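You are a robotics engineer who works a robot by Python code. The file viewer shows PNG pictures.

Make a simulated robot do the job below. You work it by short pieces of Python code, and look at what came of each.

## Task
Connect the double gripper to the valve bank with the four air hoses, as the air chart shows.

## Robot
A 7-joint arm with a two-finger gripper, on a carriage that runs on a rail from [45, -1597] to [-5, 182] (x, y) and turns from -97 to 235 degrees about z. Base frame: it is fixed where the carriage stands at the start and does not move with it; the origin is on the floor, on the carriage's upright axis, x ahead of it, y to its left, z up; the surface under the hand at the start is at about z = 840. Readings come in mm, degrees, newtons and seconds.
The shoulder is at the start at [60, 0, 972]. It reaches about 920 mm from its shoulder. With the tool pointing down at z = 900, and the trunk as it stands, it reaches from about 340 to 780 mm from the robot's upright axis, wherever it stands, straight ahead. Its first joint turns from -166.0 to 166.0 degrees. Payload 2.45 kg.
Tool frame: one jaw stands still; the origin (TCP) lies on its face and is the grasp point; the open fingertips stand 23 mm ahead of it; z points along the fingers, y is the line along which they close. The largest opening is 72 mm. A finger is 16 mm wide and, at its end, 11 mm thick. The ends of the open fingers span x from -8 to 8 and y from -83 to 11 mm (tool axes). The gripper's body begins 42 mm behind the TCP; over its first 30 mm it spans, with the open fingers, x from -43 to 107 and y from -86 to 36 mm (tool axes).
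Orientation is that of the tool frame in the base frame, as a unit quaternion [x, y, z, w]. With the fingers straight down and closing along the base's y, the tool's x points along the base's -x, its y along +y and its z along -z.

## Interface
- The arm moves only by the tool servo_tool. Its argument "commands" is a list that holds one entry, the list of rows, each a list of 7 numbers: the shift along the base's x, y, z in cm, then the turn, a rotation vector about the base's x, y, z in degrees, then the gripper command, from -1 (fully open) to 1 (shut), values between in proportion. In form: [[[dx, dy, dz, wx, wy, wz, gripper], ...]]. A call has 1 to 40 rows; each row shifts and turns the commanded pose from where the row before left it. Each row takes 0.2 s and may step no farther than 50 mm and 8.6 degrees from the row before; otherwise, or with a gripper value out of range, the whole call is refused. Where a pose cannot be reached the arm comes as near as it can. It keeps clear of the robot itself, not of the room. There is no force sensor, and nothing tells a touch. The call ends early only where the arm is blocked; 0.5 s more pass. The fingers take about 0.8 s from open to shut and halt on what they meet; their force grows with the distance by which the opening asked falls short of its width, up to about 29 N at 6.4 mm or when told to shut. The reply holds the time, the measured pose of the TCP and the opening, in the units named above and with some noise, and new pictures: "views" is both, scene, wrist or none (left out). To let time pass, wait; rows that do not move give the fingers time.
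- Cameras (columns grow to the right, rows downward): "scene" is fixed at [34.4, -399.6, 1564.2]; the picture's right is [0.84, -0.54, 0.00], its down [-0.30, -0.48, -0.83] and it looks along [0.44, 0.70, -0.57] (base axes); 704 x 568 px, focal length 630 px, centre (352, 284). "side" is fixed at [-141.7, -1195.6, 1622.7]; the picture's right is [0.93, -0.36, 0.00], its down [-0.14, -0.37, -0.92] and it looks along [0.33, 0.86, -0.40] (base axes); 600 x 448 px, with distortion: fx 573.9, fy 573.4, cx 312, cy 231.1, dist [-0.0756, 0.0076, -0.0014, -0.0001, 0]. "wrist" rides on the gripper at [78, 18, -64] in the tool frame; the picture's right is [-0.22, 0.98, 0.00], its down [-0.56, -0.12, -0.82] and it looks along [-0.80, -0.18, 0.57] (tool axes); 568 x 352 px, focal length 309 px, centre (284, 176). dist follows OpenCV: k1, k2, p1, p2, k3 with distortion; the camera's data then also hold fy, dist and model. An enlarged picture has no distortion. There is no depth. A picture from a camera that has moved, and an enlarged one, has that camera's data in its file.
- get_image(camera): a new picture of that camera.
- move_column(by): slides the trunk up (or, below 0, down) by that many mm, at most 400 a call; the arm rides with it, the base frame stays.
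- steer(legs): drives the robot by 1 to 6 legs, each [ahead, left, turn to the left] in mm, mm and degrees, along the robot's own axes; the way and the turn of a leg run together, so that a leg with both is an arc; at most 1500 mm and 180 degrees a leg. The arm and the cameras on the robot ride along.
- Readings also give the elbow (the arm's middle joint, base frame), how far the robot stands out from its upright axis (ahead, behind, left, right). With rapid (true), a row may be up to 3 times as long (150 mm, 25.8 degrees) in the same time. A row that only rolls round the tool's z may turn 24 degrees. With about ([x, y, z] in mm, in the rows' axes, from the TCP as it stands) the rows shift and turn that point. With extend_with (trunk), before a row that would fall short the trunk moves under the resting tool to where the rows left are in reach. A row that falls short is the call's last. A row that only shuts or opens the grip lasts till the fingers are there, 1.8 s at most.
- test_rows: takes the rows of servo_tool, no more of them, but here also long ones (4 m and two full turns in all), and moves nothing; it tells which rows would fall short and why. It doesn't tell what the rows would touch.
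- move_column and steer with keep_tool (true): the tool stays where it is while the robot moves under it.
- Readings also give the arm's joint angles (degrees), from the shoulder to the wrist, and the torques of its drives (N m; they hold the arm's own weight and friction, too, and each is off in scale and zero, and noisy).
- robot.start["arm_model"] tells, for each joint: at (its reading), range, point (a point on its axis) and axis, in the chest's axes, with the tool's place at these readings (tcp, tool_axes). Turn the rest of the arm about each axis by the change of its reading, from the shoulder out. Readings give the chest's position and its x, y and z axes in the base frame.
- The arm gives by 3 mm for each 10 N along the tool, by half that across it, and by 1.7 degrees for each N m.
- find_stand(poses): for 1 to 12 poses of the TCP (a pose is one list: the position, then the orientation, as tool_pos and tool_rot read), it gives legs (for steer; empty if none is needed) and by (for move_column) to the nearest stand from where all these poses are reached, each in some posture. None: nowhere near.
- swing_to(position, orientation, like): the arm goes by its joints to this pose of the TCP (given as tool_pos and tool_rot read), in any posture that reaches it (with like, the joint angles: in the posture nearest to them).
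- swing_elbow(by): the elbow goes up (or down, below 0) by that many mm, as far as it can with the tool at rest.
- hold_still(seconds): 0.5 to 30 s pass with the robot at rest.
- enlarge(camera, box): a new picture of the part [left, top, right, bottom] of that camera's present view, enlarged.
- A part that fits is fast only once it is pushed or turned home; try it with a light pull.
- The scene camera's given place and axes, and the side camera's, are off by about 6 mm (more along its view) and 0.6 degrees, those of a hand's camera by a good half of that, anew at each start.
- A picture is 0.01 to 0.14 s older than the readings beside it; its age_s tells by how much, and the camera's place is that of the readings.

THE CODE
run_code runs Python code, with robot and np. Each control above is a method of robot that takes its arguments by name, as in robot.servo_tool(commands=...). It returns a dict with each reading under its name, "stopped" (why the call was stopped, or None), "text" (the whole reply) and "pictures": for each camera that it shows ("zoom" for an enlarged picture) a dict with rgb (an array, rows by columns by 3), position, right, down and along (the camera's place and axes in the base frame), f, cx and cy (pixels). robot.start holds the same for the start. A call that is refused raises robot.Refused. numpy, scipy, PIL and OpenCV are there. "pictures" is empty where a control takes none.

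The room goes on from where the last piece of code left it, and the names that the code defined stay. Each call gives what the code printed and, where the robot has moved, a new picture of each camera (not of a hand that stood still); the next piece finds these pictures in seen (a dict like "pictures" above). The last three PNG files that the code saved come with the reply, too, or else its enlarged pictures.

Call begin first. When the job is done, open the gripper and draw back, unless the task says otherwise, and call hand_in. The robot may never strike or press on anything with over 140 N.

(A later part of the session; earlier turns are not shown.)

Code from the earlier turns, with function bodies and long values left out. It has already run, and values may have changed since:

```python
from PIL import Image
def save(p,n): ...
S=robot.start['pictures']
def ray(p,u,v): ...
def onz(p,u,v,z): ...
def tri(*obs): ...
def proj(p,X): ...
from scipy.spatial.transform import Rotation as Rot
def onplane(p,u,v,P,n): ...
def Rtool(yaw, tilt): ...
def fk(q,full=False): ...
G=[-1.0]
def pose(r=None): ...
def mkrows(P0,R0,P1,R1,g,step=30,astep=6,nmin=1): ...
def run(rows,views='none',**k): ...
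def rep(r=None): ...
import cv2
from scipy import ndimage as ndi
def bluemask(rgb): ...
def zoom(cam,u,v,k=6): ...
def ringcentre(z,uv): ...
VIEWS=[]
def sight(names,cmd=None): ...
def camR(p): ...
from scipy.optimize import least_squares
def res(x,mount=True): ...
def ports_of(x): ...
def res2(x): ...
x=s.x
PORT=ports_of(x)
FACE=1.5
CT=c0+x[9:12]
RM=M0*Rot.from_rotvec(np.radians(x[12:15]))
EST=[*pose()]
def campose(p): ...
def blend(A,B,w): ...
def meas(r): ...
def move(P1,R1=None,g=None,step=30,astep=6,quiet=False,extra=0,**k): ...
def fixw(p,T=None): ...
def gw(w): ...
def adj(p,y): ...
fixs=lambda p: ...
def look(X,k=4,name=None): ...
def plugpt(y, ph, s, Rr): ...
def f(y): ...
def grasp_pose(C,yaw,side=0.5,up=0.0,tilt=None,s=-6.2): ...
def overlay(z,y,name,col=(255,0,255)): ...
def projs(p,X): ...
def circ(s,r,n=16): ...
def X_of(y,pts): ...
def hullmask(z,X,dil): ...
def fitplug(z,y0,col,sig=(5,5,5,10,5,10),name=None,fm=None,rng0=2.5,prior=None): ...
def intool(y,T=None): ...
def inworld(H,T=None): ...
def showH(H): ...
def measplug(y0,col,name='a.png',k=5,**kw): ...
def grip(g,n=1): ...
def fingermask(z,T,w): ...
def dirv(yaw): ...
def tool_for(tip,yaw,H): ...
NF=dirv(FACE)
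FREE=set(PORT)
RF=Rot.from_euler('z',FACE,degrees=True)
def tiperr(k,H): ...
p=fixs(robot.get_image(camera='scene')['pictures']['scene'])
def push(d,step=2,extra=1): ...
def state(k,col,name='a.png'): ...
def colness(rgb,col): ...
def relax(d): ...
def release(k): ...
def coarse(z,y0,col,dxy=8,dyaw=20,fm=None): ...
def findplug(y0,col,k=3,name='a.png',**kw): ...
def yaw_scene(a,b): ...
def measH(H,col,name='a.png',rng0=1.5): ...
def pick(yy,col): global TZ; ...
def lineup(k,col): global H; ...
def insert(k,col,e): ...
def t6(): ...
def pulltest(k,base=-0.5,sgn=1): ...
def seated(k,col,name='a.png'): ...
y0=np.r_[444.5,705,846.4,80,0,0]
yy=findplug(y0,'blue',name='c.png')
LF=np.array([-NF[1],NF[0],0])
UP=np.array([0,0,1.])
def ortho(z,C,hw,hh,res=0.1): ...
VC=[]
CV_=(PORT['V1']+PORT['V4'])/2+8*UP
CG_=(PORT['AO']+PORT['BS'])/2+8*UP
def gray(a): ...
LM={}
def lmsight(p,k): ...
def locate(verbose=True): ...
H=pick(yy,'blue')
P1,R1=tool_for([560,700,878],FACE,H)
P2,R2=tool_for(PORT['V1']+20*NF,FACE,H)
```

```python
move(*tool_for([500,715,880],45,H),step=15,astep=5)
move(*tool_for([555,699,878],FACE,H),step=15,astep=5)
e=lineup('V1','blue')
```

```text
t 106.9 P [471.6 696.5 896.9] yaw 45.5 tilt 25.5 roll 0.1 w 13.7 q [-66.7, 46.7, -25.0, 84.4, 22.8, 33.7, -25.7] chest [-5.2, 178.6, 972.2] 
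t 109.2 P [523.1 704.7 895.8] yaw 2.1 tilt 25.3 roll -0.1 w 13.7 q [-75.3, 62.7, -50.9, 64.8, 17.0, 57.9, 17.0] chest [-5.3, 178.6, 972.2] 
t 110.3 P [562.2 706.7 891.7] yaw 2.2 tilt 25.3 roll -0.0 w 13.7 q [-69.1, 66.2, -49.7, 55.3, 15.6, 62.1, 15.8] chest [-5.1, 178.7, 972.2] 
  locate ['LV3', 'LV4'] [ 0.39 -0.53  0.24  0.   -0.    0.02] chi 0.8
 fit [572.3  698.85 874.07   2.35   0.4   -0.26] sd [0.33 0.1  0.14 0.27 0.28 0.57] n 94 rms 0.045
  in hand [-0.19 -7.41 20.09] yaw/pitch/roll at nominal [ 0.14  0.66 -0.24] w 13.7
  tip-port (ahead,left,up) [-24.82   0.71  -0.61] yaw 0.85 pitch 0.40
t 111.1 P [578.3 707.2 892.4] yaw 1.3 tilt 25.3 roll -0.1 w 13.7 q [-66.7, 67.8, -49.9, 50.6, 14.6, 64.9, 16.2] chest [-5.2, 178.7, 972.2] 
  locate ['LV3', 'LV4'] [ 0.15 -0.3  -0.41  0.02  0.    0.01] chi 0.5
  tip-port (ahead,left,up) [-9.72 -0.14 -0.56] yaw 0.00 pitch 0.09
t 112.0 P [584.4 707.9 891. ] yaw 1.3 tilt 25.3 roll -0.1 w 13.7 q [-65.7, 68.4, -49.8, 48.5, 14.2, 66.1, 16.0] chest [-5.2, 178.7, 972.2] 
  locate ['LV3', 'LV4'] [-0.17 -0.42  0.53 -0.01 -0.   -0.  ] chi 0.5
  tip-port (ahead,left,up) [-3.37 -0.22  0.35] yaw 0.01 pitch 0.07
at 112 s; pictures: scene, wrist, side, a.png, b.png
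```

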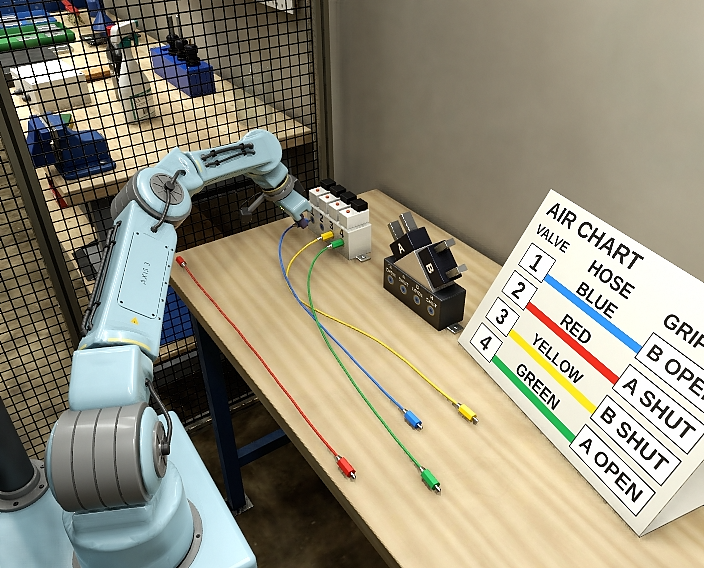

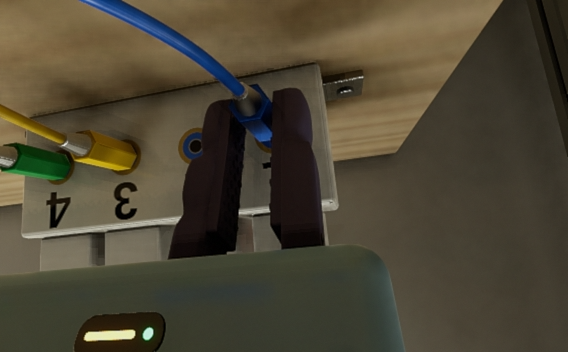

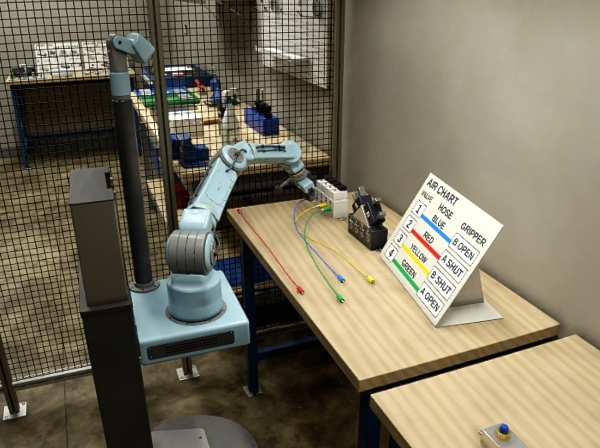

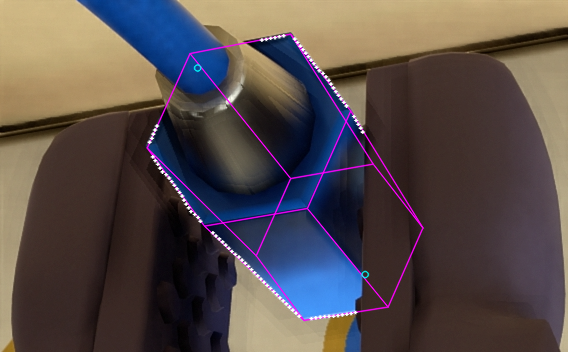

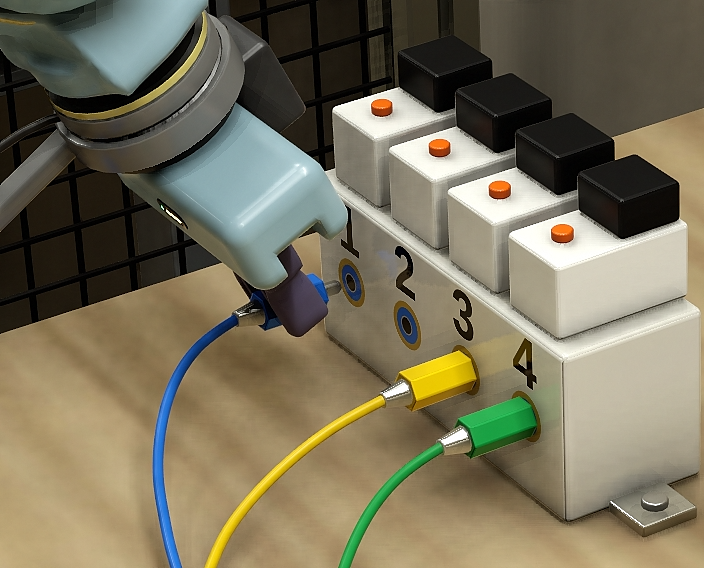

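```python
def depth(k):
    locate(False);y=inworld(H);e=RF.inv().apply(X_of(y,[23,0,0])-PORT[k]);print('    tip',e);return e
def insert(k,col,e):
    cmd=e[0];base=t6()
    push([6,-0.2-e[1],-0.1-e[2]]);cmd+=6;e=depth(k)
    if e[0]<0.8: print('NOT ENTERED');return False
    for d in (5,4,3):
        push([d,0,0]);cmd+=d;e=depth(k)
        if cmd-e[0]>7.5: print('lag',cmd-e[0]);break
    while cmd<21:
        push([1.5,0,0]);cmd+=1.5;e0=e;e=depth(k)
        if cmd-e[0]>6 and e[0]-e0[0]<0.5: break
    home=e[0];load=t6()-base;sg=-np.sign(load)
    if home<9.8: print('NOT HOME',cmd,home);return False
    back=cmd-home;relax(-back)
    for i in range(6):
        if sg*(t6()-base)>0.9: break
        relax(-1.3);back+=1.3
    pull=t6()-base;e=depth(k)
    relax(back-1);e2=depth(k);fw=0
    relax(-(cmd-home-1))
    for i in range(3):
        if sg*(t6()-base)>-0.35: break
        relax(-1)
    e3=depth(k)
    save(zoom('scene',*proj(p,PORT[k])),'b.png')
    print('home %.2f (load %.1f Nm) under pull %.2f (%.1f Nm), again %.2f, at rest %.2f'%(home,load,e[0],pull,e2[0],e3[0]));return home-e[0]<1.8
ok=insert('V1','blue',e);print(ok)
```

```text
push [ 6.    0.02 -0.45] torq [0.44, -22.23, -6.15, -3.94, -0.24, -0.72, -0.09] w 13.7
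    tip [ 1.61  0.21 -0.1 ]
push [5. 0. 0.] torq [1.81, -22.32, -7.04, -5.01, -0.54, -1.99, -0.11] w 13.7
    tip [ 4.57  0.13 -0.08]
push [4. 0. 0.] torq [3.32, -22.63, -7.81, -5.21, -0.66, -3.12, -0.12] w 13.7
    tip [5.98 0.16 0.  ]
push [3. 0. 0.] torq [2.64, -22.74, -7.91, -4.95, -0.67, -2.52, -0.1] w 13.7
    tip [9.6 0.4 0.3]
push [1.5 0.  0. ] torq [2.89, -23.56, -8.64, -5.43, -0.69, -3.43, -0.16] w 13.7
    tip [9.5  0.44 0.33]
NOT HOME 16.12880687917988 9.501276758589842
False
at 116 s; pictures: scene, wrist, side, 465_zoom.png, 466_zoom.png, 467_zoom.png
```

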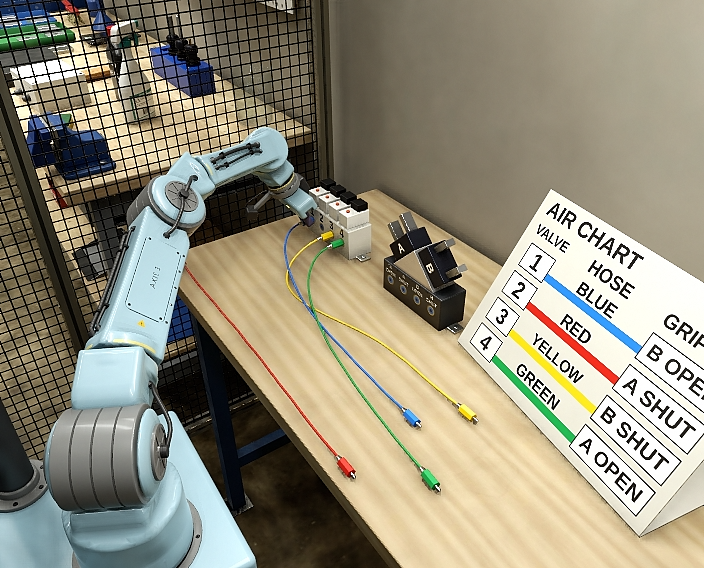

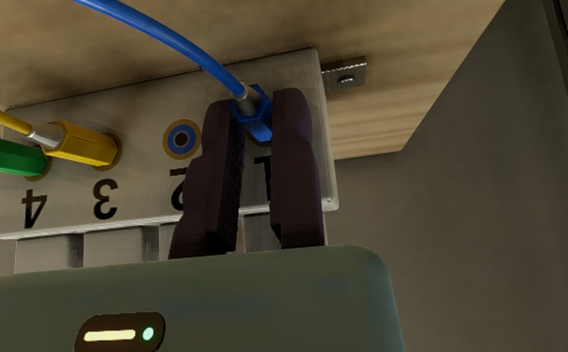

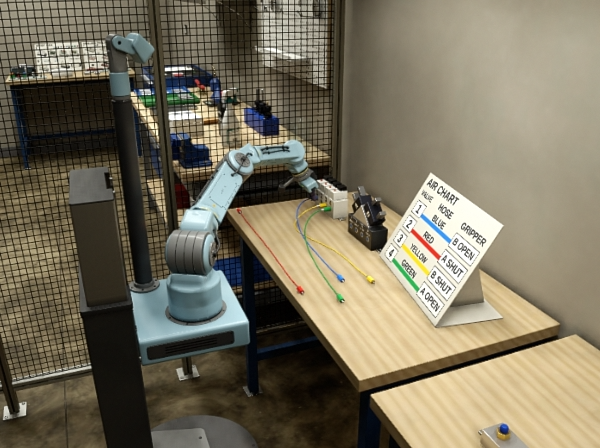

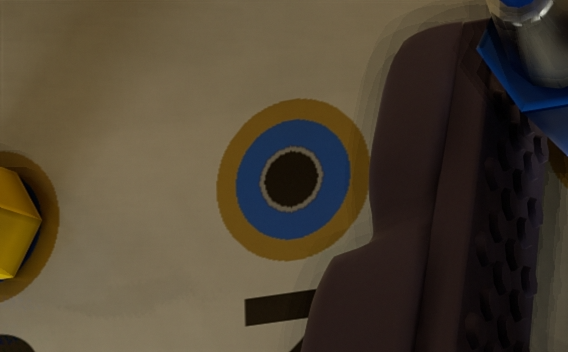

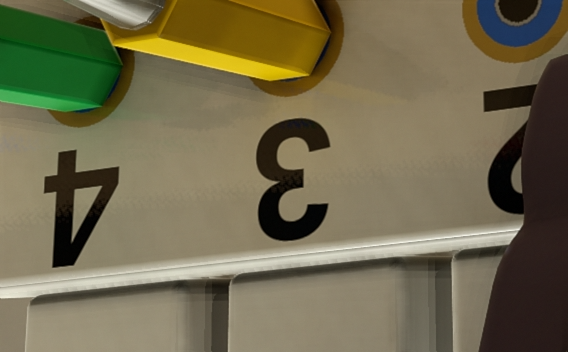

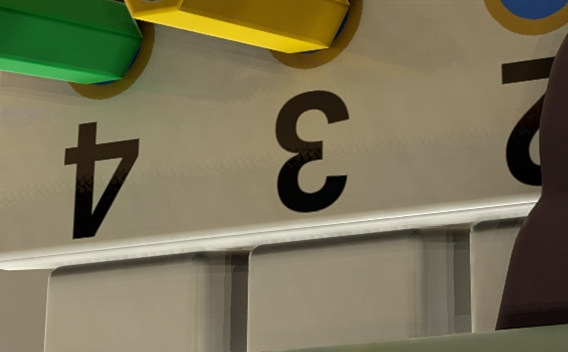

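```python
push([2,0,0]);depth('V1');push([2,0,0]);depth('V1');locate();measH(H,'blue')
save(zoom('scene',*proj(p,PORT['V1'])),'b.png')
```

```text
push [2. 0. 0.] torq [4.11, -24.14, -8.78, -5.37, -0.9, -4.51, -0.18] w 13.7
    tip [9.54 0.43 0.29]
push [2. 0. 0.] torq [5.41, -24.86, -10.36, -6.11, -1.1, -5.79, -0.15] w 13.7
    tip [9.63 0.4  0.25]
  locate ['V2', 'LV3', 'LV4'] [ 0.02  0.03 -0.02 -0.02  0.01 -0.02] chi 1.5
 fit [606.26 699.97 875.14   1.16  -0.64  -0.52] sd [0.32 0.11 0.14 0.28 0.3  0.56] n 94 rms 0.047
  in hand [ 0.08 -7.35 19.55] yaw/pitch/roll at nominal [ 0.09 -0.05 -0.28] w 13.7
at 117 s; pictures: scene, wrist, side, a.png, b.png
```

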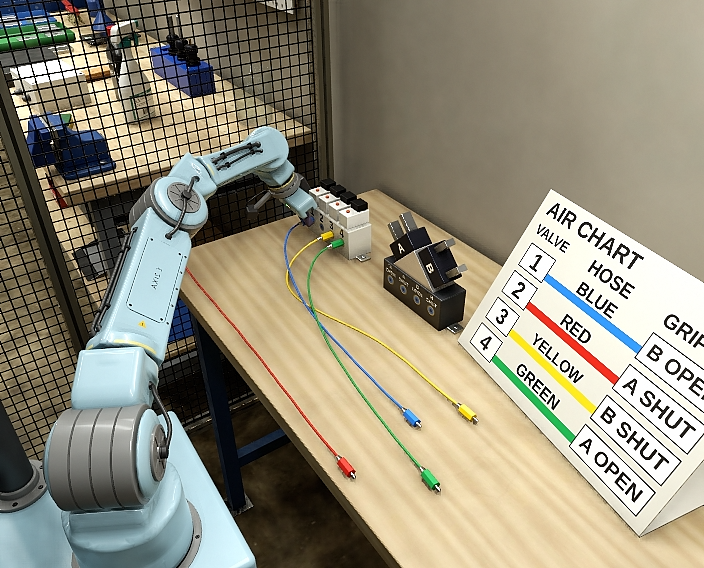

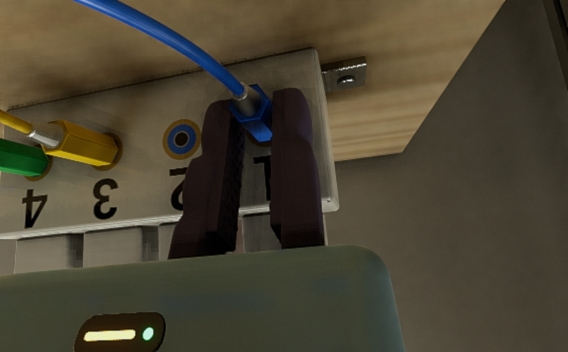

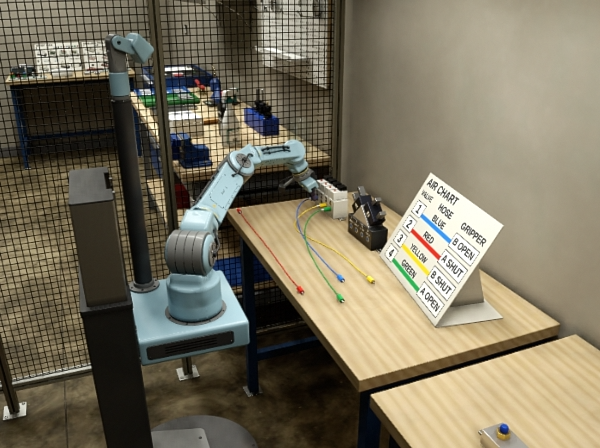

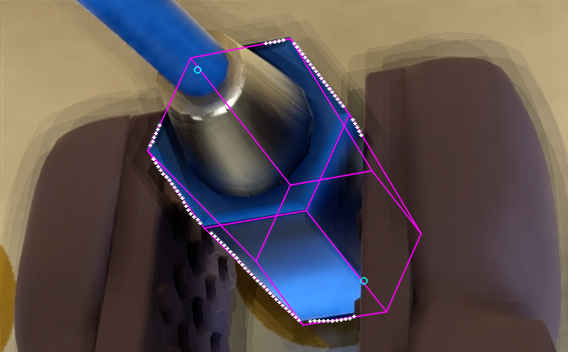

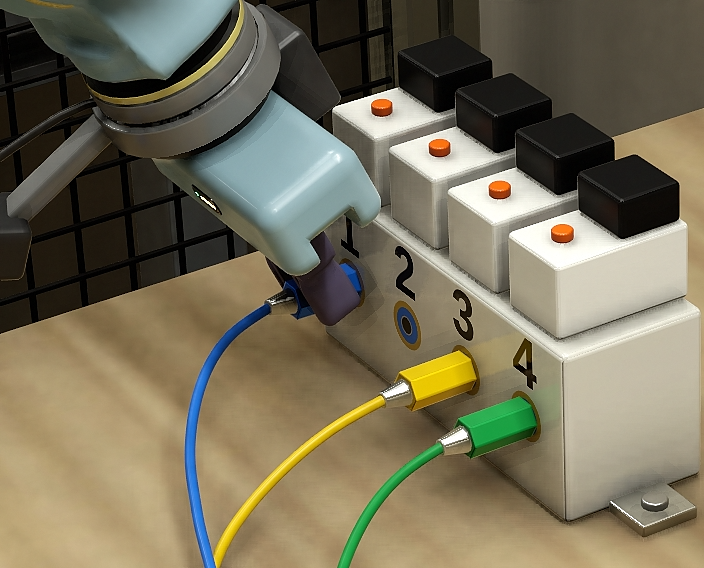

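```python
def finish(k,lag,base=-0.5,sg=1):
    back=lag;relax(-back)
    for i in range(6):
        if sg*(t6()-base)>0.9: break
        relax(-1.3);back+=1.3
    pull=t6()-base;e=depth(k)
    relax(back-lag+5.5);e2=depth(k);relax(-4.5)
    for i in range(3):
        if sg*(t6()-base)>-0.35: break
        relax(-1)
    e3=depth(k);print('under pull %.2f (%.1f Nm), again %.2f, at rest %.2f'%(e[0],pull,e2[0],e3[0]));return e[0]
d=finish('V1',10.5)
if d>8.2:
    release('V1');locate();seated('V1','blue');seated('V4','green','c.png')
    save(zoom('scene',*proj(p,PORT['V2'])),'b.png')
```

```text
push [-10.5   0.    0. ] torq [0.17, -22.55, -6.56, -4.04, -0.44, -0.28, 0.01] w 13.7
push [-1.3  0.   0. ] torq [-0.4, -22.54, -6.04, -4.0, -0.27, 0.07, 0.02] w 13.7
push [-1.3  0.   0. ] torq [-1.94, -22.28, -4.27, -3.69, -0.05, 1.18, 0.03] w 13.7
    tip [10.58 -0.12 -0.18]
push [8.1 0.  0. ] torq [3.4, -23.3, -8.32, -4.58, -0.81, -2.85, -0.13] w 13.7
    tip [10.12  0.11  0.04]
push [-4.5  0.   0. ] torq [0.53, -22.98, -6.66, -3.61, -0.52, -1.01, -0.04] w 13.7
push [-1.  0.  0.] torq [-0.56, -22.2, -5.2, -3.7, -0.17, 0.29, -0.02] w 13.7
    tip [10.51 -0.05 -0.11]
under pull 10.58 (1.7 Nm), again 10.12, at rest 10.51
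grip 20.4
push [0.  2.8 0. ] torq [0.09, -21.9, -5.79, -3.87, -0.19, -0.47, -0.02] w 20.4
t 125.1 P [582.  709.1 915.1] yaw 1.3 tilt 25.9 roll -0.2 w 20.4 q [-66.0, 67.9, -52.2, 46.7, 14.2, 69.2, 15.2] chest [-4.9, 179.5, 972.1] 
t 126.2 P [559.3 708.4 939.3] yaw 1.1 tilt 26.1 roll -0.1 w 20.4 q [-69.8, 63.9, -52.8, 52.3, 13.2, 68.7, 15.0] chest [-4.9, 179.5, 972.1] 
  locate ['V2', 'LV3', 'LV4'] [ 0.23 -0.42  0.63  0.02 -0.02 -0.01] chi 1.1
 fit [607.28 699.12 874.87   3.11  -0.84  -0.29] sd [0.65 0.12 0.4  0.18 0.52 0.59] n 161 rms 0.063
V1 seated tip [10.15  0.36  0.69]
 fit [614.03 575.94 872.37   3.19  -1.44   0.41] sd [0.27 0.25 0.16 0.35 0.23 0.74] n 206 rms 0.032
V4 seated tip [13.68 -2.94 -1.57]
at 126 s; pictures: scene, wrist, side, a.png, c.png, b.png
```

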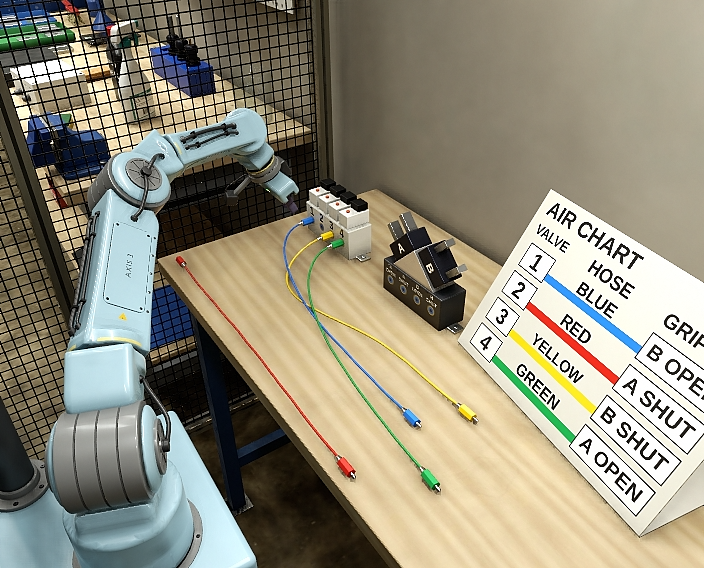

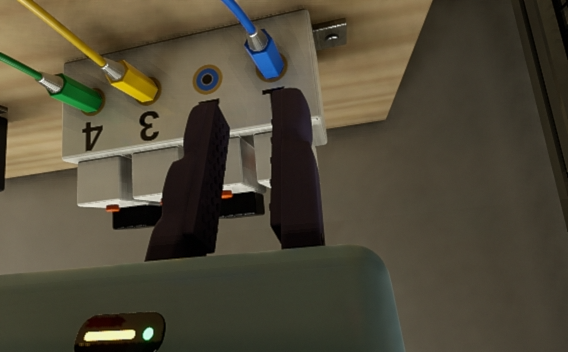

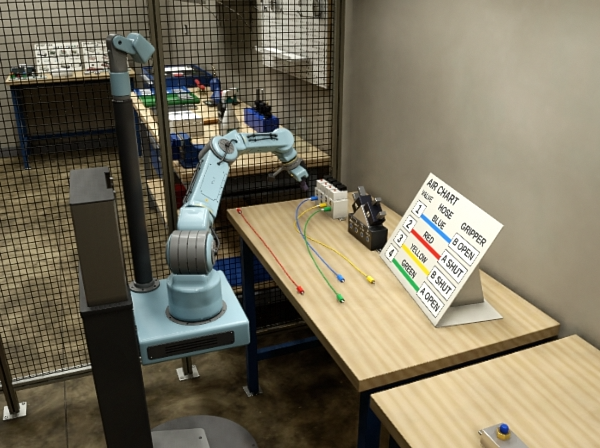

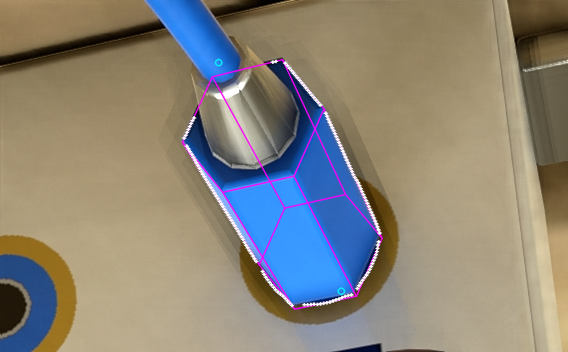

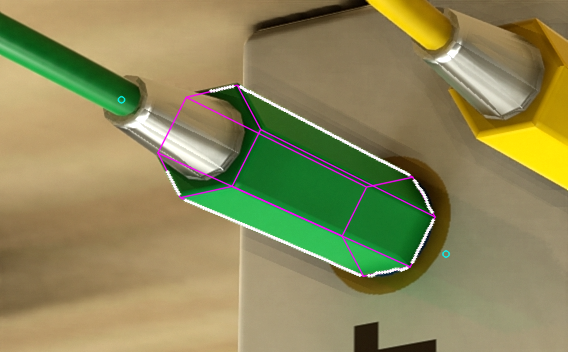

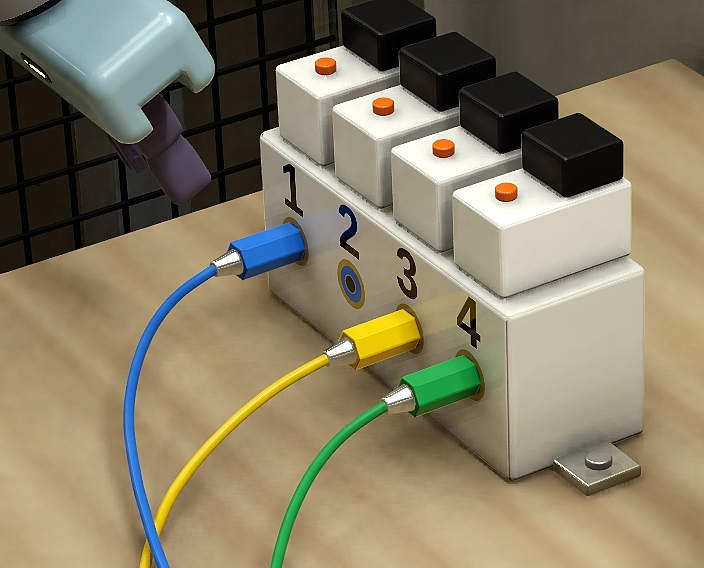

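```python
def scenefit(uv,col,yaw0,name='c.png'):
    z=fixs(zoom('scene',*uv));m=ndi.binary_opening(colness(z['rgb'],col)>1,iterations=9)
    lab,n=ndi.label(m);c=proj(z,onz(fixs(S['scene']),*uv,846.4))
    cs=[np.array(ndi.center_of_mass(lab==i+1))[::-1] for i in range(n)];c=min(cs,key=lambda a:np.linalg.norm(a-c))
    y=np.r_[onz(z,*c,846.4),yaw0,0,0];y=coarse(z,y,col,dxy=2,dyaw=40)
    return fitplug(z,y,col,name=name,sig=(5,5,0.1,10,0.5,10),rng0=2)
y0=scenefit((181,261),'red',90)
move([450,690,950],Rtool(45,25),g=gw(30));TZ=840
move(*grasp_pose(y0,y0[3],8,30))
yy=findplug(y0,'red',name='a.png')
```

```text
coarse [323.89 740.63 846.4   90.71   0.     0.  ] -393.4
 fit [323.9  741.19 846.39  90.08   0.84   6.6 ] sd [0.05 0.18 0.1  0.19 0.31 0.31] n 133 rms 0.054
t 128.4 P [449.7 691.3 948.4] yaw 44.9 tilt 25.2 roll -0.2 w 29.7 q [-72.4, 41.8, -31.1, 86.4, 20.9, 39.3, -24.9] chest [-5.0, 179.5, 972.4] 
t 130.6 P [309.4 731.1 894.6] yaw 90.3 tilt 24.8 roll 0.3 w 29.7 q [-63.3, 39.0, -2.1, 96.4, 23.3, 29.9, -61.6] chest [-5.0, 179.5, 972.3] 
 coarse [325.75 739.8  846.39  90.82   0.84   6.6 ] -3089.0
 fit [326.39 741.43 845.91  90.45   0.05   0.01] sd [0.08 0.22 0.15 0.17 0.27 0.4 ] n 160 rms 0.021
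at 131 s; pictures: scene, wrist, side, c.png, a.png
```

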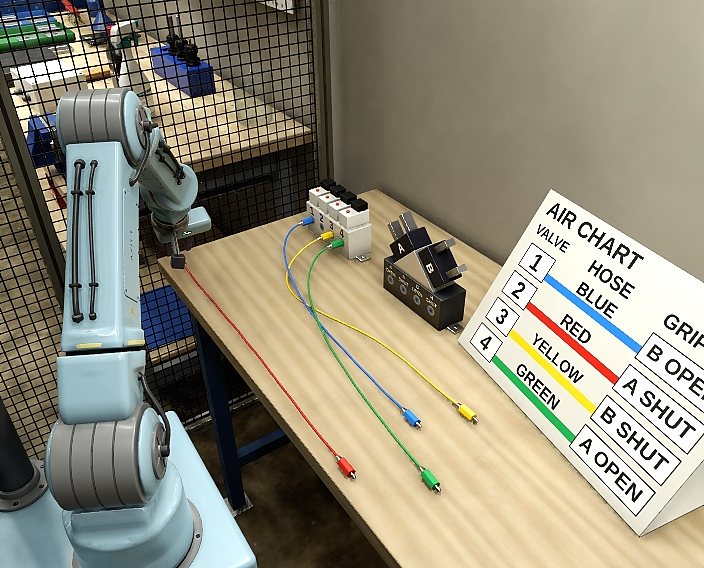

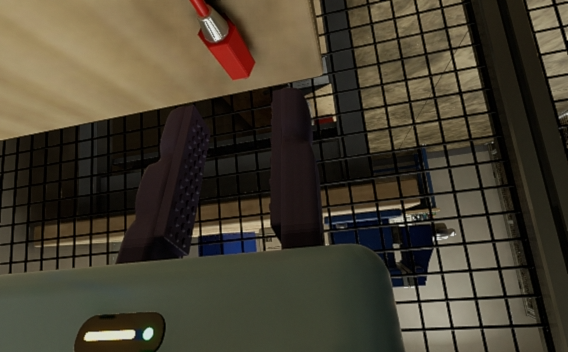

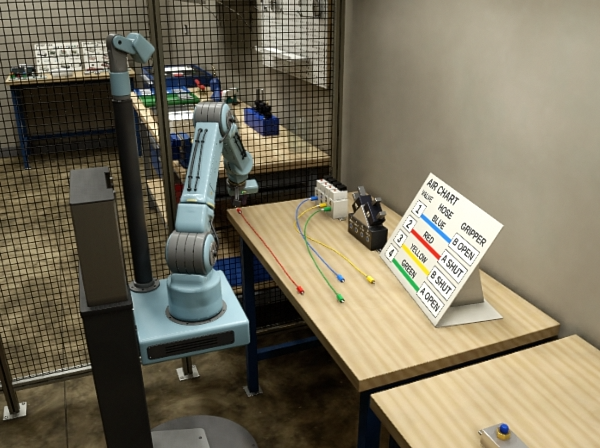

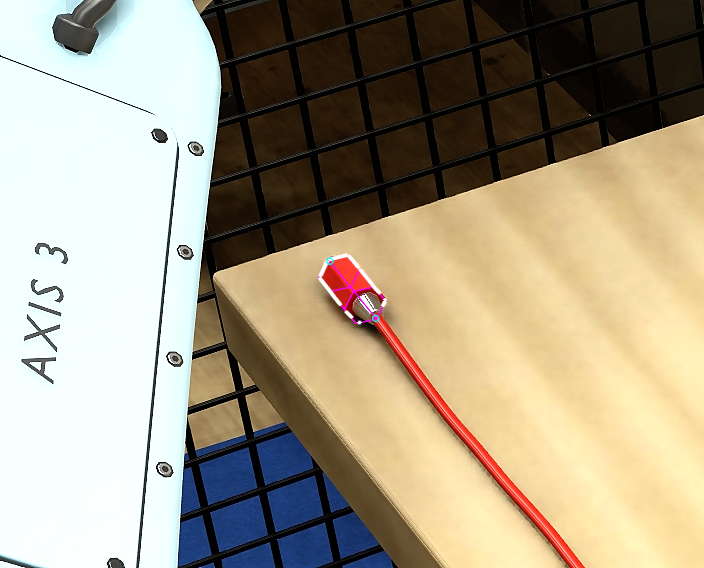

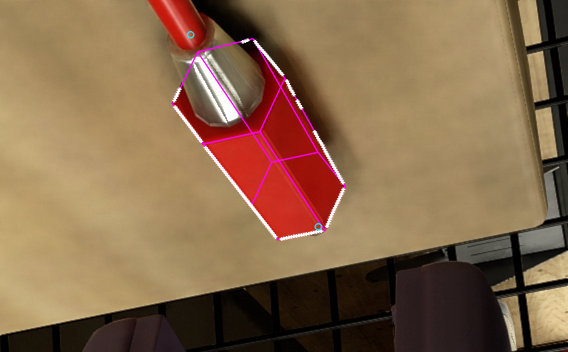

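```python
H=pick(yy,'red')
if H is not None:
    move(*tool_for([420,750,905],70,H),step=15,astep=5)
    move(*tool_for([510,715,910],35,H),step=15,astep=5)
    move(*tool_for([590,659,905],FACE,H),step=15,astep=5)
    save(zoom('scene',*proj(p,PORT['V2']-40*NF)),'c.png')
```

```text
t 131.5 P [313.9 731.8 878.1] yaw 90.5 tilt 25.2 roll 0.1 w 29.7 q [-61.4, 40.8, -0.1, 96.5, 24.6, 27.2, -63.0] chest [-5.0, 179.5, 972.3] 
 coarse [326.48 740.29 845.91  90.73   0.05   0.01] -5097.7
 fit [326.48 740.75 846.03  90.49   0.28   0.43] sd [0.07 0.23 0.12 0.16 0.22 0.41] n 147 rms 0.020
t 132.1 P [315.7 730.4 866.2] yaw 90.7 tilt 25.2 roll 0.0 w 29.7 q [-60.5, 41.8, 0.9, 96.8, 25.3, 25.7, -63.6] chest [-4.8, 179.6, 972.3] 
 coarse [325.85 741.37 846.03  90.44   0.28   0.43] -6215.9
 fit [325.7  741.2  846.32  90.06   0.69   0.29] sd [0.09 0.32 0.13 0.27 0.25 0.61] n 106 rms 0.050
t 132.6 P [318.  733.5 863.8] yaw 90.0 tilt 24.8 roll 0.3 w 29.7 q [-60.9, 42.3, 0.2, 96.1, 24.9, 26.5, -63.0] chest [-4.9, 179.7, 972.3] 
 fit [326.54 740.79 846.34  89.91   0.46   0.02] sd [0.11 0.34 0.15 0.27 0.25 0.57] n 91 rms 0.032
  in hand [ 0.74 -8.68 20.27] yaw/pitch/roll at nominal [-0.14  0.4  -0.06] w 29.7
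grip 18.3
grip 13.4
t 135.4 P [318.1 733.1 894.9] yaw 90.0 tilt 24.8 roll 0.3 w 13.4 q [-62.1, 39.6, -1.6, 95.1, 22.2, 30.7, -61.6] chest [-5.0, 179.5, 972.3] 
 fit [325.02 740.23 877.23  89.48   0.67  -0.46] sd [0.12 0.32 0.14 0.28 0.26 0.58] n 100 rms 0.053
  in hand [ 1.42 -7.42 19.14] yaw/pitch/roll at nominal [-0.56  0.51 -0.66] w 13.4
t 137.1 P [403.1 723.8 922.3] yaw 70.6 tilt 25.2 roll -0.2 w 13.4 q [-64.7, 41.2, -14.4, 87.8, 22.7, 35.4, -48.5] chest [-5.9, 179.0, 972.4] 
t 139.0 P [481.8 702.5 926.5] yaw 35.2 tilt 25.5 roll -0.2 w 13.4 q [-72.7, 48.6, -35.6, 79.6, 21.5, 41.5, -15.8] chest [-6.0, 179.1, 972.4] 
t 140.9 P [560.3 664.4 922.5] yaw 2.2 tilt 25.4 roll -0.0 w 13.4 q [-71.8, 60.4, -52.7, 66.4, 19.5, 58.3, 9.9] chest [-6.0, 179.0, 972.5]
at 141 s; pictures: scene, wrist, side, a.png, b.png, c.png
```

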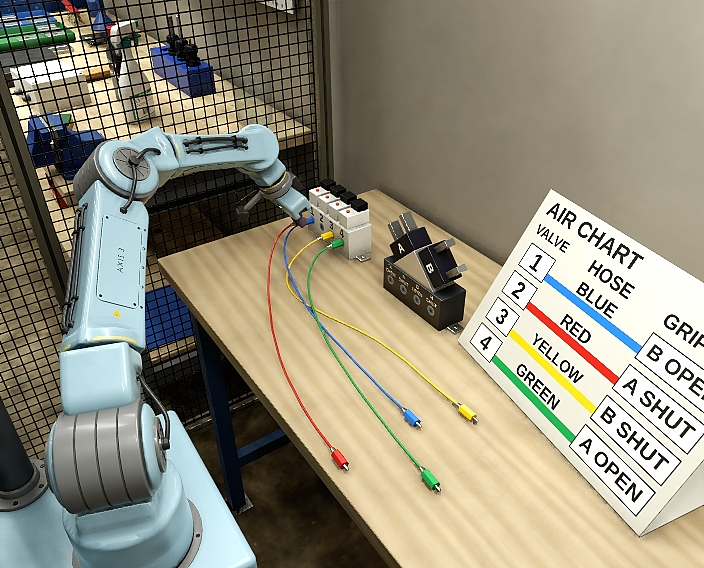

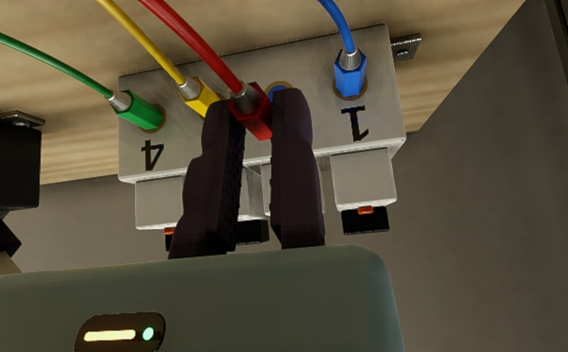

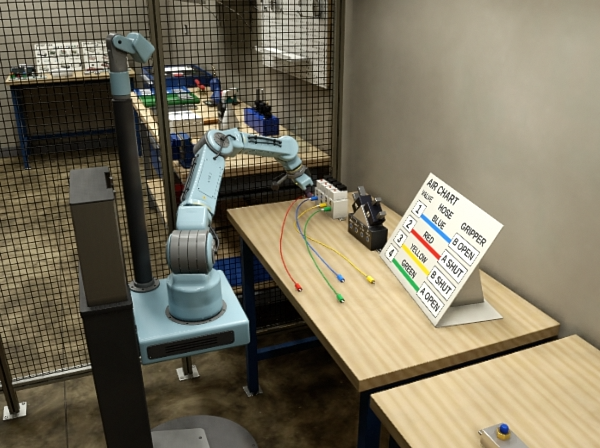

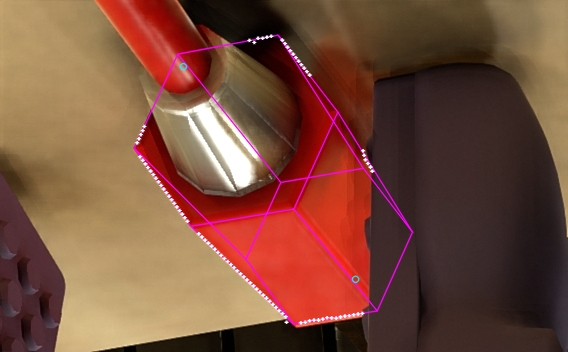

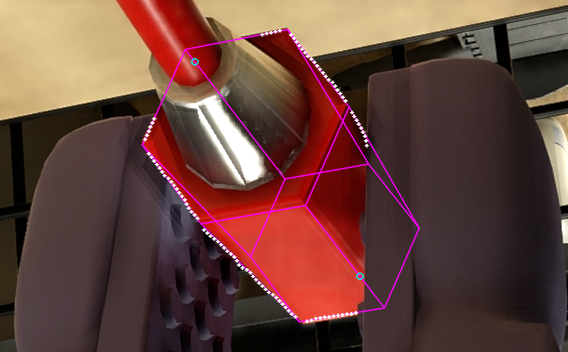

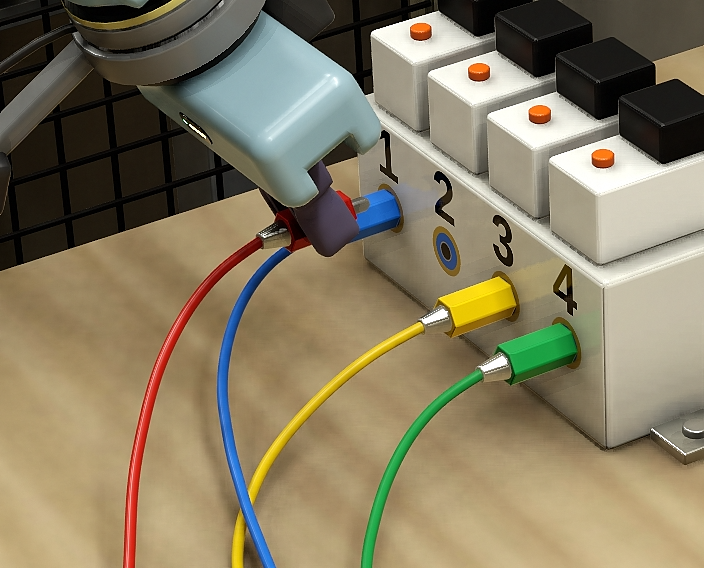

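```python
def push(d,step=2,extra=1):
    P,R=EST;v=np.array(d,float)
    r=run(mkrows(P,R,P+RF.apply(v),R,G[0],step)+[[0,0,0,0,0,0,float(G[0])]]*extra,'wrist');EST[0]=P+RF.apply(v)
    EST[1]=blend(EST,meas(r),0.8)[1]
    print('push',v,'torq',r['joint torques'],'w',r['width']);return r
e=lineup('V2','red')
```

```text
t 142.0 P [566.8 665.  891.2] yaw 2.3 tilt 25.4 roll -0.1 w 13.4 q [-70.7, 62.8, -51.2, 66.4, 21.3, 55.1, 10.6] chest [-5.9, 179.1, 972.5] 
  locate ['LV1', 'LV4'] [ 0.3   0.16  0.27 -0.01 -0.    0.01] chi 0.2
 fit [574.29 658.24 874.11   2.65  -0.38  -0.8 ] sd [0.33 0.1  0.14 0.27 0.27 0.6 ] n 98 rms 0.049
  in hand [ 0.99 -7.45 19.65] yaw/pitch/roll at nominal [ 0.45  0.11 -0.76] w 13.4
  tip-port (ahead,left,up) [-23.89   0.17  -0.26] yaw 1.15 pitch -0.38
t 142.8 P [580.3 665.1 893.6] yaw 0.9 tilt 25.0 roll 0.2 w 13.4 q [-68.5, 64.2, -51.3, 62.2, 20.4, 58.2, 11.4] chest [-6.0, 179.1, 972.4] 
  locate ['LV1', 'LV4'] [-0.06 -0.74  0.03  0.16  0.   -0.03] chi 4.3
  tip-port (ahead,left,up) [-10.2   -0.84   0.29] yaw -0.08 pitch 0.03
t 143.4 P [586.5 667.8 892.5] yaw 0.9 tilt 25.4 roll -0.2 w 13.4 q [-67.7, 65.1, -51.5, 60.2, 19.8, 59.1, 11.6] chest [-5.9, 179.1, 972.4] 
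  locate ['LV1', 'LV4'] [-0.33  0.54  0.32 -0.05 -0.    0.01] chi 0.9
  tip-port (ahead,left,up) [-3.45  0.77  0.38] yaw -0.03 pitch -0.10
at 143 s; pictures: scene, wrist, side, a.png, b.png
```

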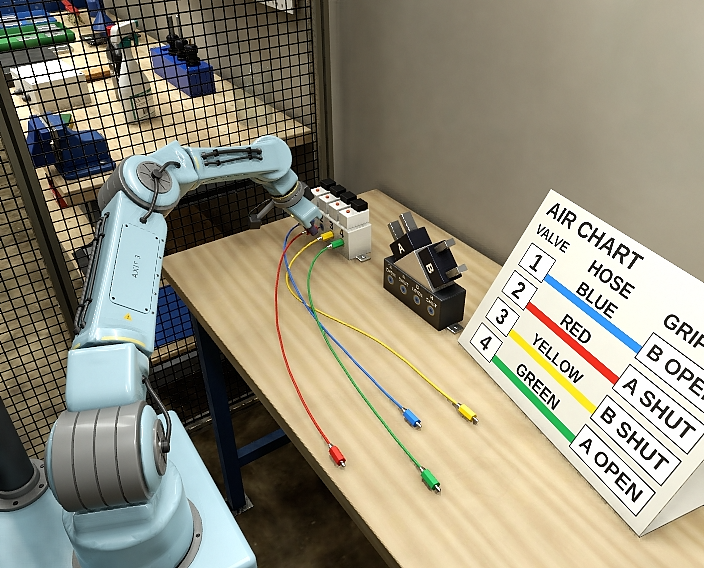

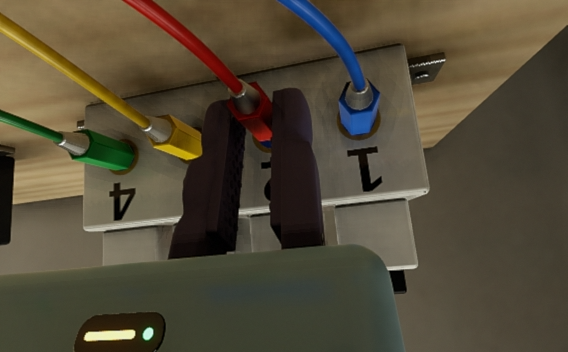

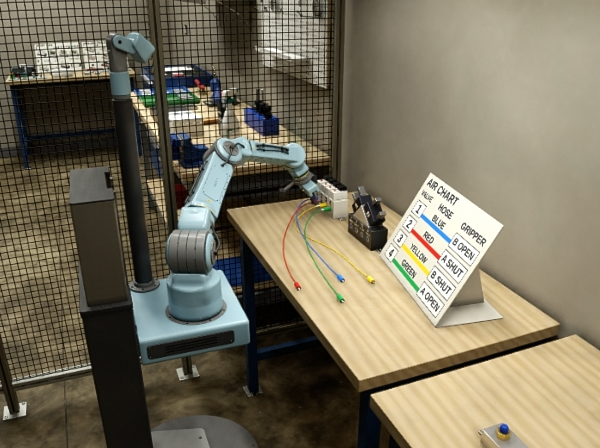

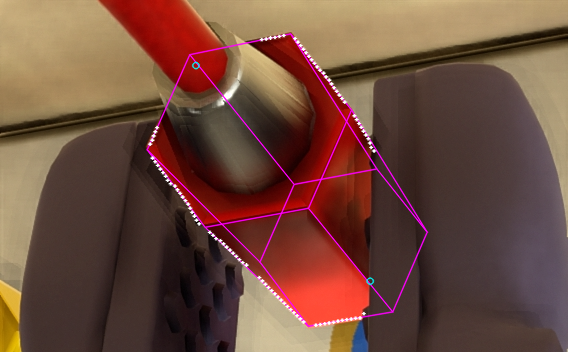

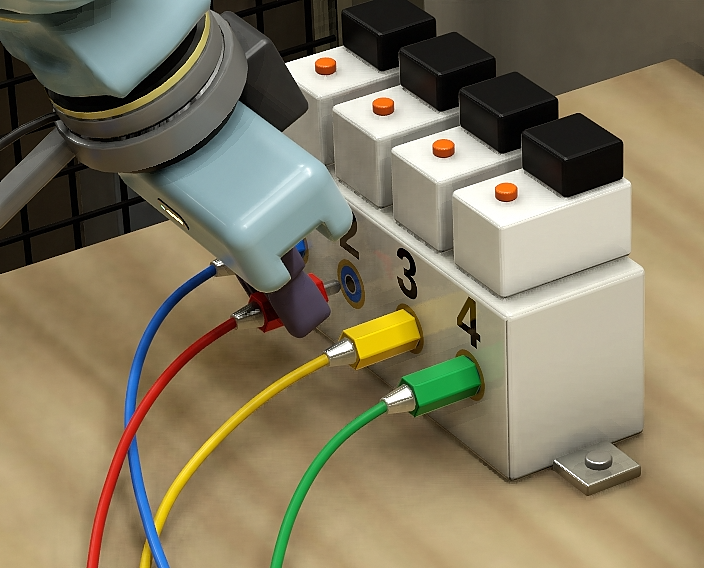

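```python
def insert(k,col,e):
    if np.hypot(e[1],e[2])>0.5:
        push([1,-0.8*e[1],-0.8*e[2]]);e=depth(k)
    cmd=e[0];base=t6()
    d=2.6-e[0];push([d,-0.7*e[1],-0.7*e[2]]);cmd+=d;e=depth(k)
    if e[0]<0.8: print('NOT ENTERED');return False
    for d in (5,4,3):
        push([d,0,0]);cmd+=d;e=depth(k)
        if cmd-e[0]>8: print('lag',cmd-e[0]);break
    while cmd<21:
        push([1.5,0,0]);cmd+=1.5;e0=e;e=depth(k)
        if cmd-e[0]>7 and e[0]-e0[0]<0.5: break
    home=e[0];load=t6()-base;print('home %.2f load %.1f lag %.1f'%(home,load,cmd-home))
    if home<9.2: print('NOT HOME',cmd,home);return False
    d=finish(k,cmd-home,base,-np.sign(load))
    save(zoom('scene',*proj(p,PORT[k])),'b.png')
    return home-d<1.8
ok=insert('V2','red',e);print(ok)
```

```text
push [ 1.   -0.62 -0.3 ] torq [-0.28, -20.81, -6.85, -4.12, -0.16, -0.54, -0.05] w 13.4
    tip [-2.43  0.15  0.48]
push [ 5.03 -0.1  -0.34] torq [0.39, -20.76, -7.05, -5.01, -0.24, -0.92, -0.04] w 13.4
    tip [ 1.92 -0.21 -0.43]
push [5. 0. 0.] torq [1.57, -21.68, -8.38, -5.36, -0.42, -2.24, -0.13] w 13.4
    tip [ 5.24 -0.17 -0.43]
push [4. 0. 0.] torq [2.35, -21.6, -9.79, -5.81, -0.52, -3.13, -0.17] w 13.4
    tip [ 6.54 -0.13 -0.44]
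push [3. 0. 0.] torq [2.23, -21.91, -8.41, -5.59, -0.35, -2.98, -0.14] w 13.4
    tip [10.31 -0.13 -0.37]
push [1.5 0.  0. ] torq [3.36, -22.18, -9.53, -5.49, -0.59, -3.65, -0.19] w 13.4
    tip [10.45 -0.13 -0.44]
push [1.5 0.  0. ] torq [4.05, -22.56, -10.23, -6.23, -0.59, -4.48, -0.08] w 13.4
    tip [10.34 -0.11 -0.44]
home 10.34 load -3.9 lag 7.3
push [-7.26  0.    0.  ] torq [0.86, -20.79, -7.04, -4.22, -0.29, -0.99, -0.06] w 13.4
push [-1.3  0.   0. ] torq [-0.94, -21.46, -6.24, -4.03, -0.17, -0.4, -0.04] w 13.4
push [-1.3  0.   0. ] torq [-1.86, -20.44, -4.75, -4.13, 0.02, 0.68, -0.01] w 13.4
    tip [10.31 -0.14 -0.35]
push [8.1 0.  0. ] torq [3.74, -21.76, -9.19, -5.31, -0.57, -3.36, -0.11] w 13.4
    tip [10.33 -0.11 -0.36]
push [-4.5  0.   0. ] torq [0.05, -21.19, -6.95, -4.95, -0.09, -1.15, -0.01] w 13.4
push [-1.  0.  0.] torq [-0.66, -21.4, -5.75, -4.36, -0.03, -0.51, -0.03] w 13.4
    tip [10.31 -0.1  -0.35]
under pull 10.31 (1.2 Nm), again 10.33, at rest 10.31
True
at 153 s; pictures: scene, wrist, side, b.png
```

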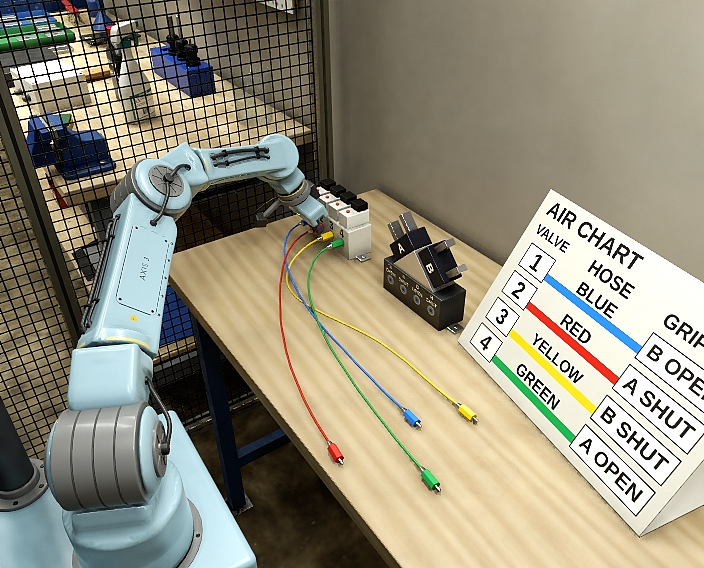

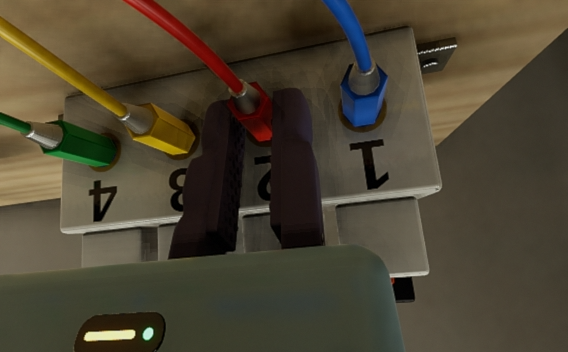

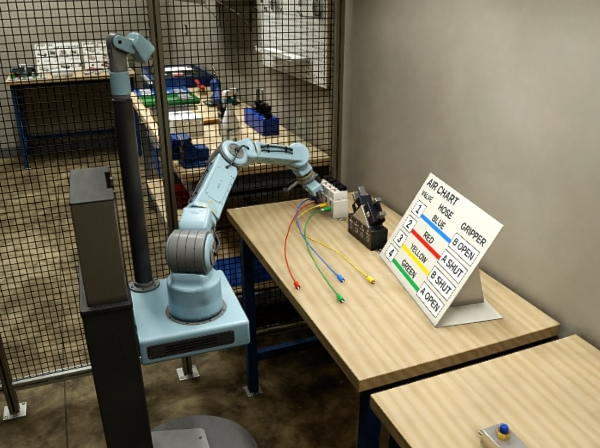

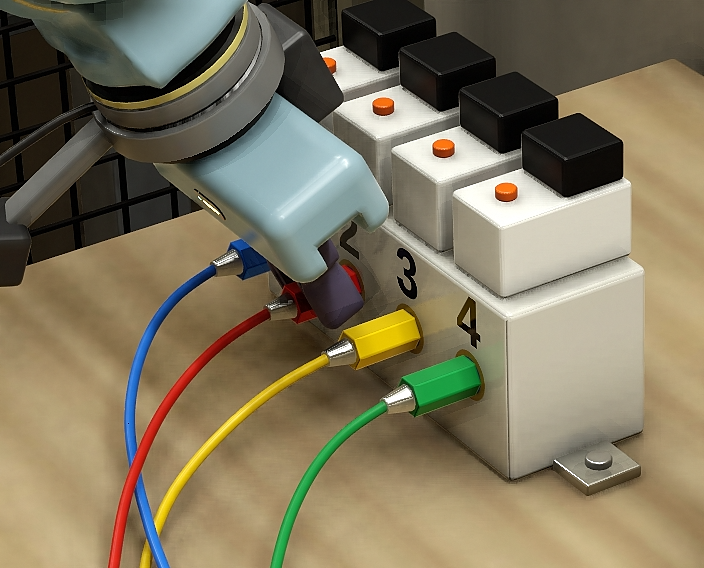

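```python
release('V2');locate();seated('V2','red')
move([520,560,1010],Rtool(0,20),g=gw(30))
save(zoom('scene',*proj(p,PORT['V2']-20*LF)),'b.png')
YN={}
for col,uv in [('red',(335,453)),('blue',(411,417)),('yellow',(467,412)),('green',(430,480))]:
    YN[col]=scenefit(uv,col,-90)
```

```text
grip 20.6
push [0.  2.8 0. ] torq [-0.15, -21.02, -6.15, -4.25, -0.17, -0.56, 0.0] w 20.6
t 155.8 P [588.8 668.9 913.6] yaw 1.1 tilt 25.3 roll -0.0 w 20.6 q [-67.0, 63.7, -51.3, 58.1, 17.4, 62.3, 11.3] chest [-4.8, 179.3, 973.3] 
t 156.9 P [563.6 669.2 939. ] yaw 1.1 tilt 25.2 roll -0.0 w 20.6 q [-70.7, 60.0, -52.3, 62.8, 15.9, 62.4, 11.6] chest [-4.8, 179.3, 973.3] 
  locate ['LV1', 'LV4'] [-0.28  0.28  0.28 -0.   -0.   -0.  ] chi 0.2
 fit [610.86 658.88 872.81   1.24  -2.14  -0.57] sd [0.67 0.12 0.44 0.16 0.55 0.59] n 134 rms 0.051
V2 seated tip [12.67 -0.72 -0.85]
t 158.4 P [ 519.5  560.9 1011.9] yaw -0.2 tilt 20.0 roll -0.2 w 30.0 q [-75.8, 43.1, -55.9, 85.0, 13.3, 61.2, 2.2] chest [-5.0, 179.3, 973.3] 
 coarse [329.95 133.12 846.4  -89.54   0.     0.  ] -959.6
 fit [330.49 134.83 846.4  -96.21  -0.   -11.73] sd [0.05 0.16 0.1  0.23 0.5  0.28] n 113 rms 0.037
 coarse [462.22 126.89 846.4  -88.77   0.     0.  ] -1068.9
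 fit [462.32 125.86 846.4  -90.16   0.02  -1.46] sd [0.06 0.12 0.1  0.33 0.5  0.25] n 128 rms 0.034
 coarse [ 538.15   86.81  846.4  -101.29    0.      0.  ] -87.0
 fit [540.1   88.16 846.4  -89.38  -0.02  -1.6 ] sd [0.43 0.15 0.1  0.44 0.5  6.81] n 61 rms 0.033
 coarse [415.15  22.26 846.4  -91.68   0.     0.  ] -1378.3
 fit [415.31  22.39 846.4  -93.48   0.01  -0.77] sd [0.06 0.11 0.1  0.3  0.5  0.26] n 131 rms 0.039
at 158 s; pictures: scene, wrist, side, a.png, b.png, c.png
```

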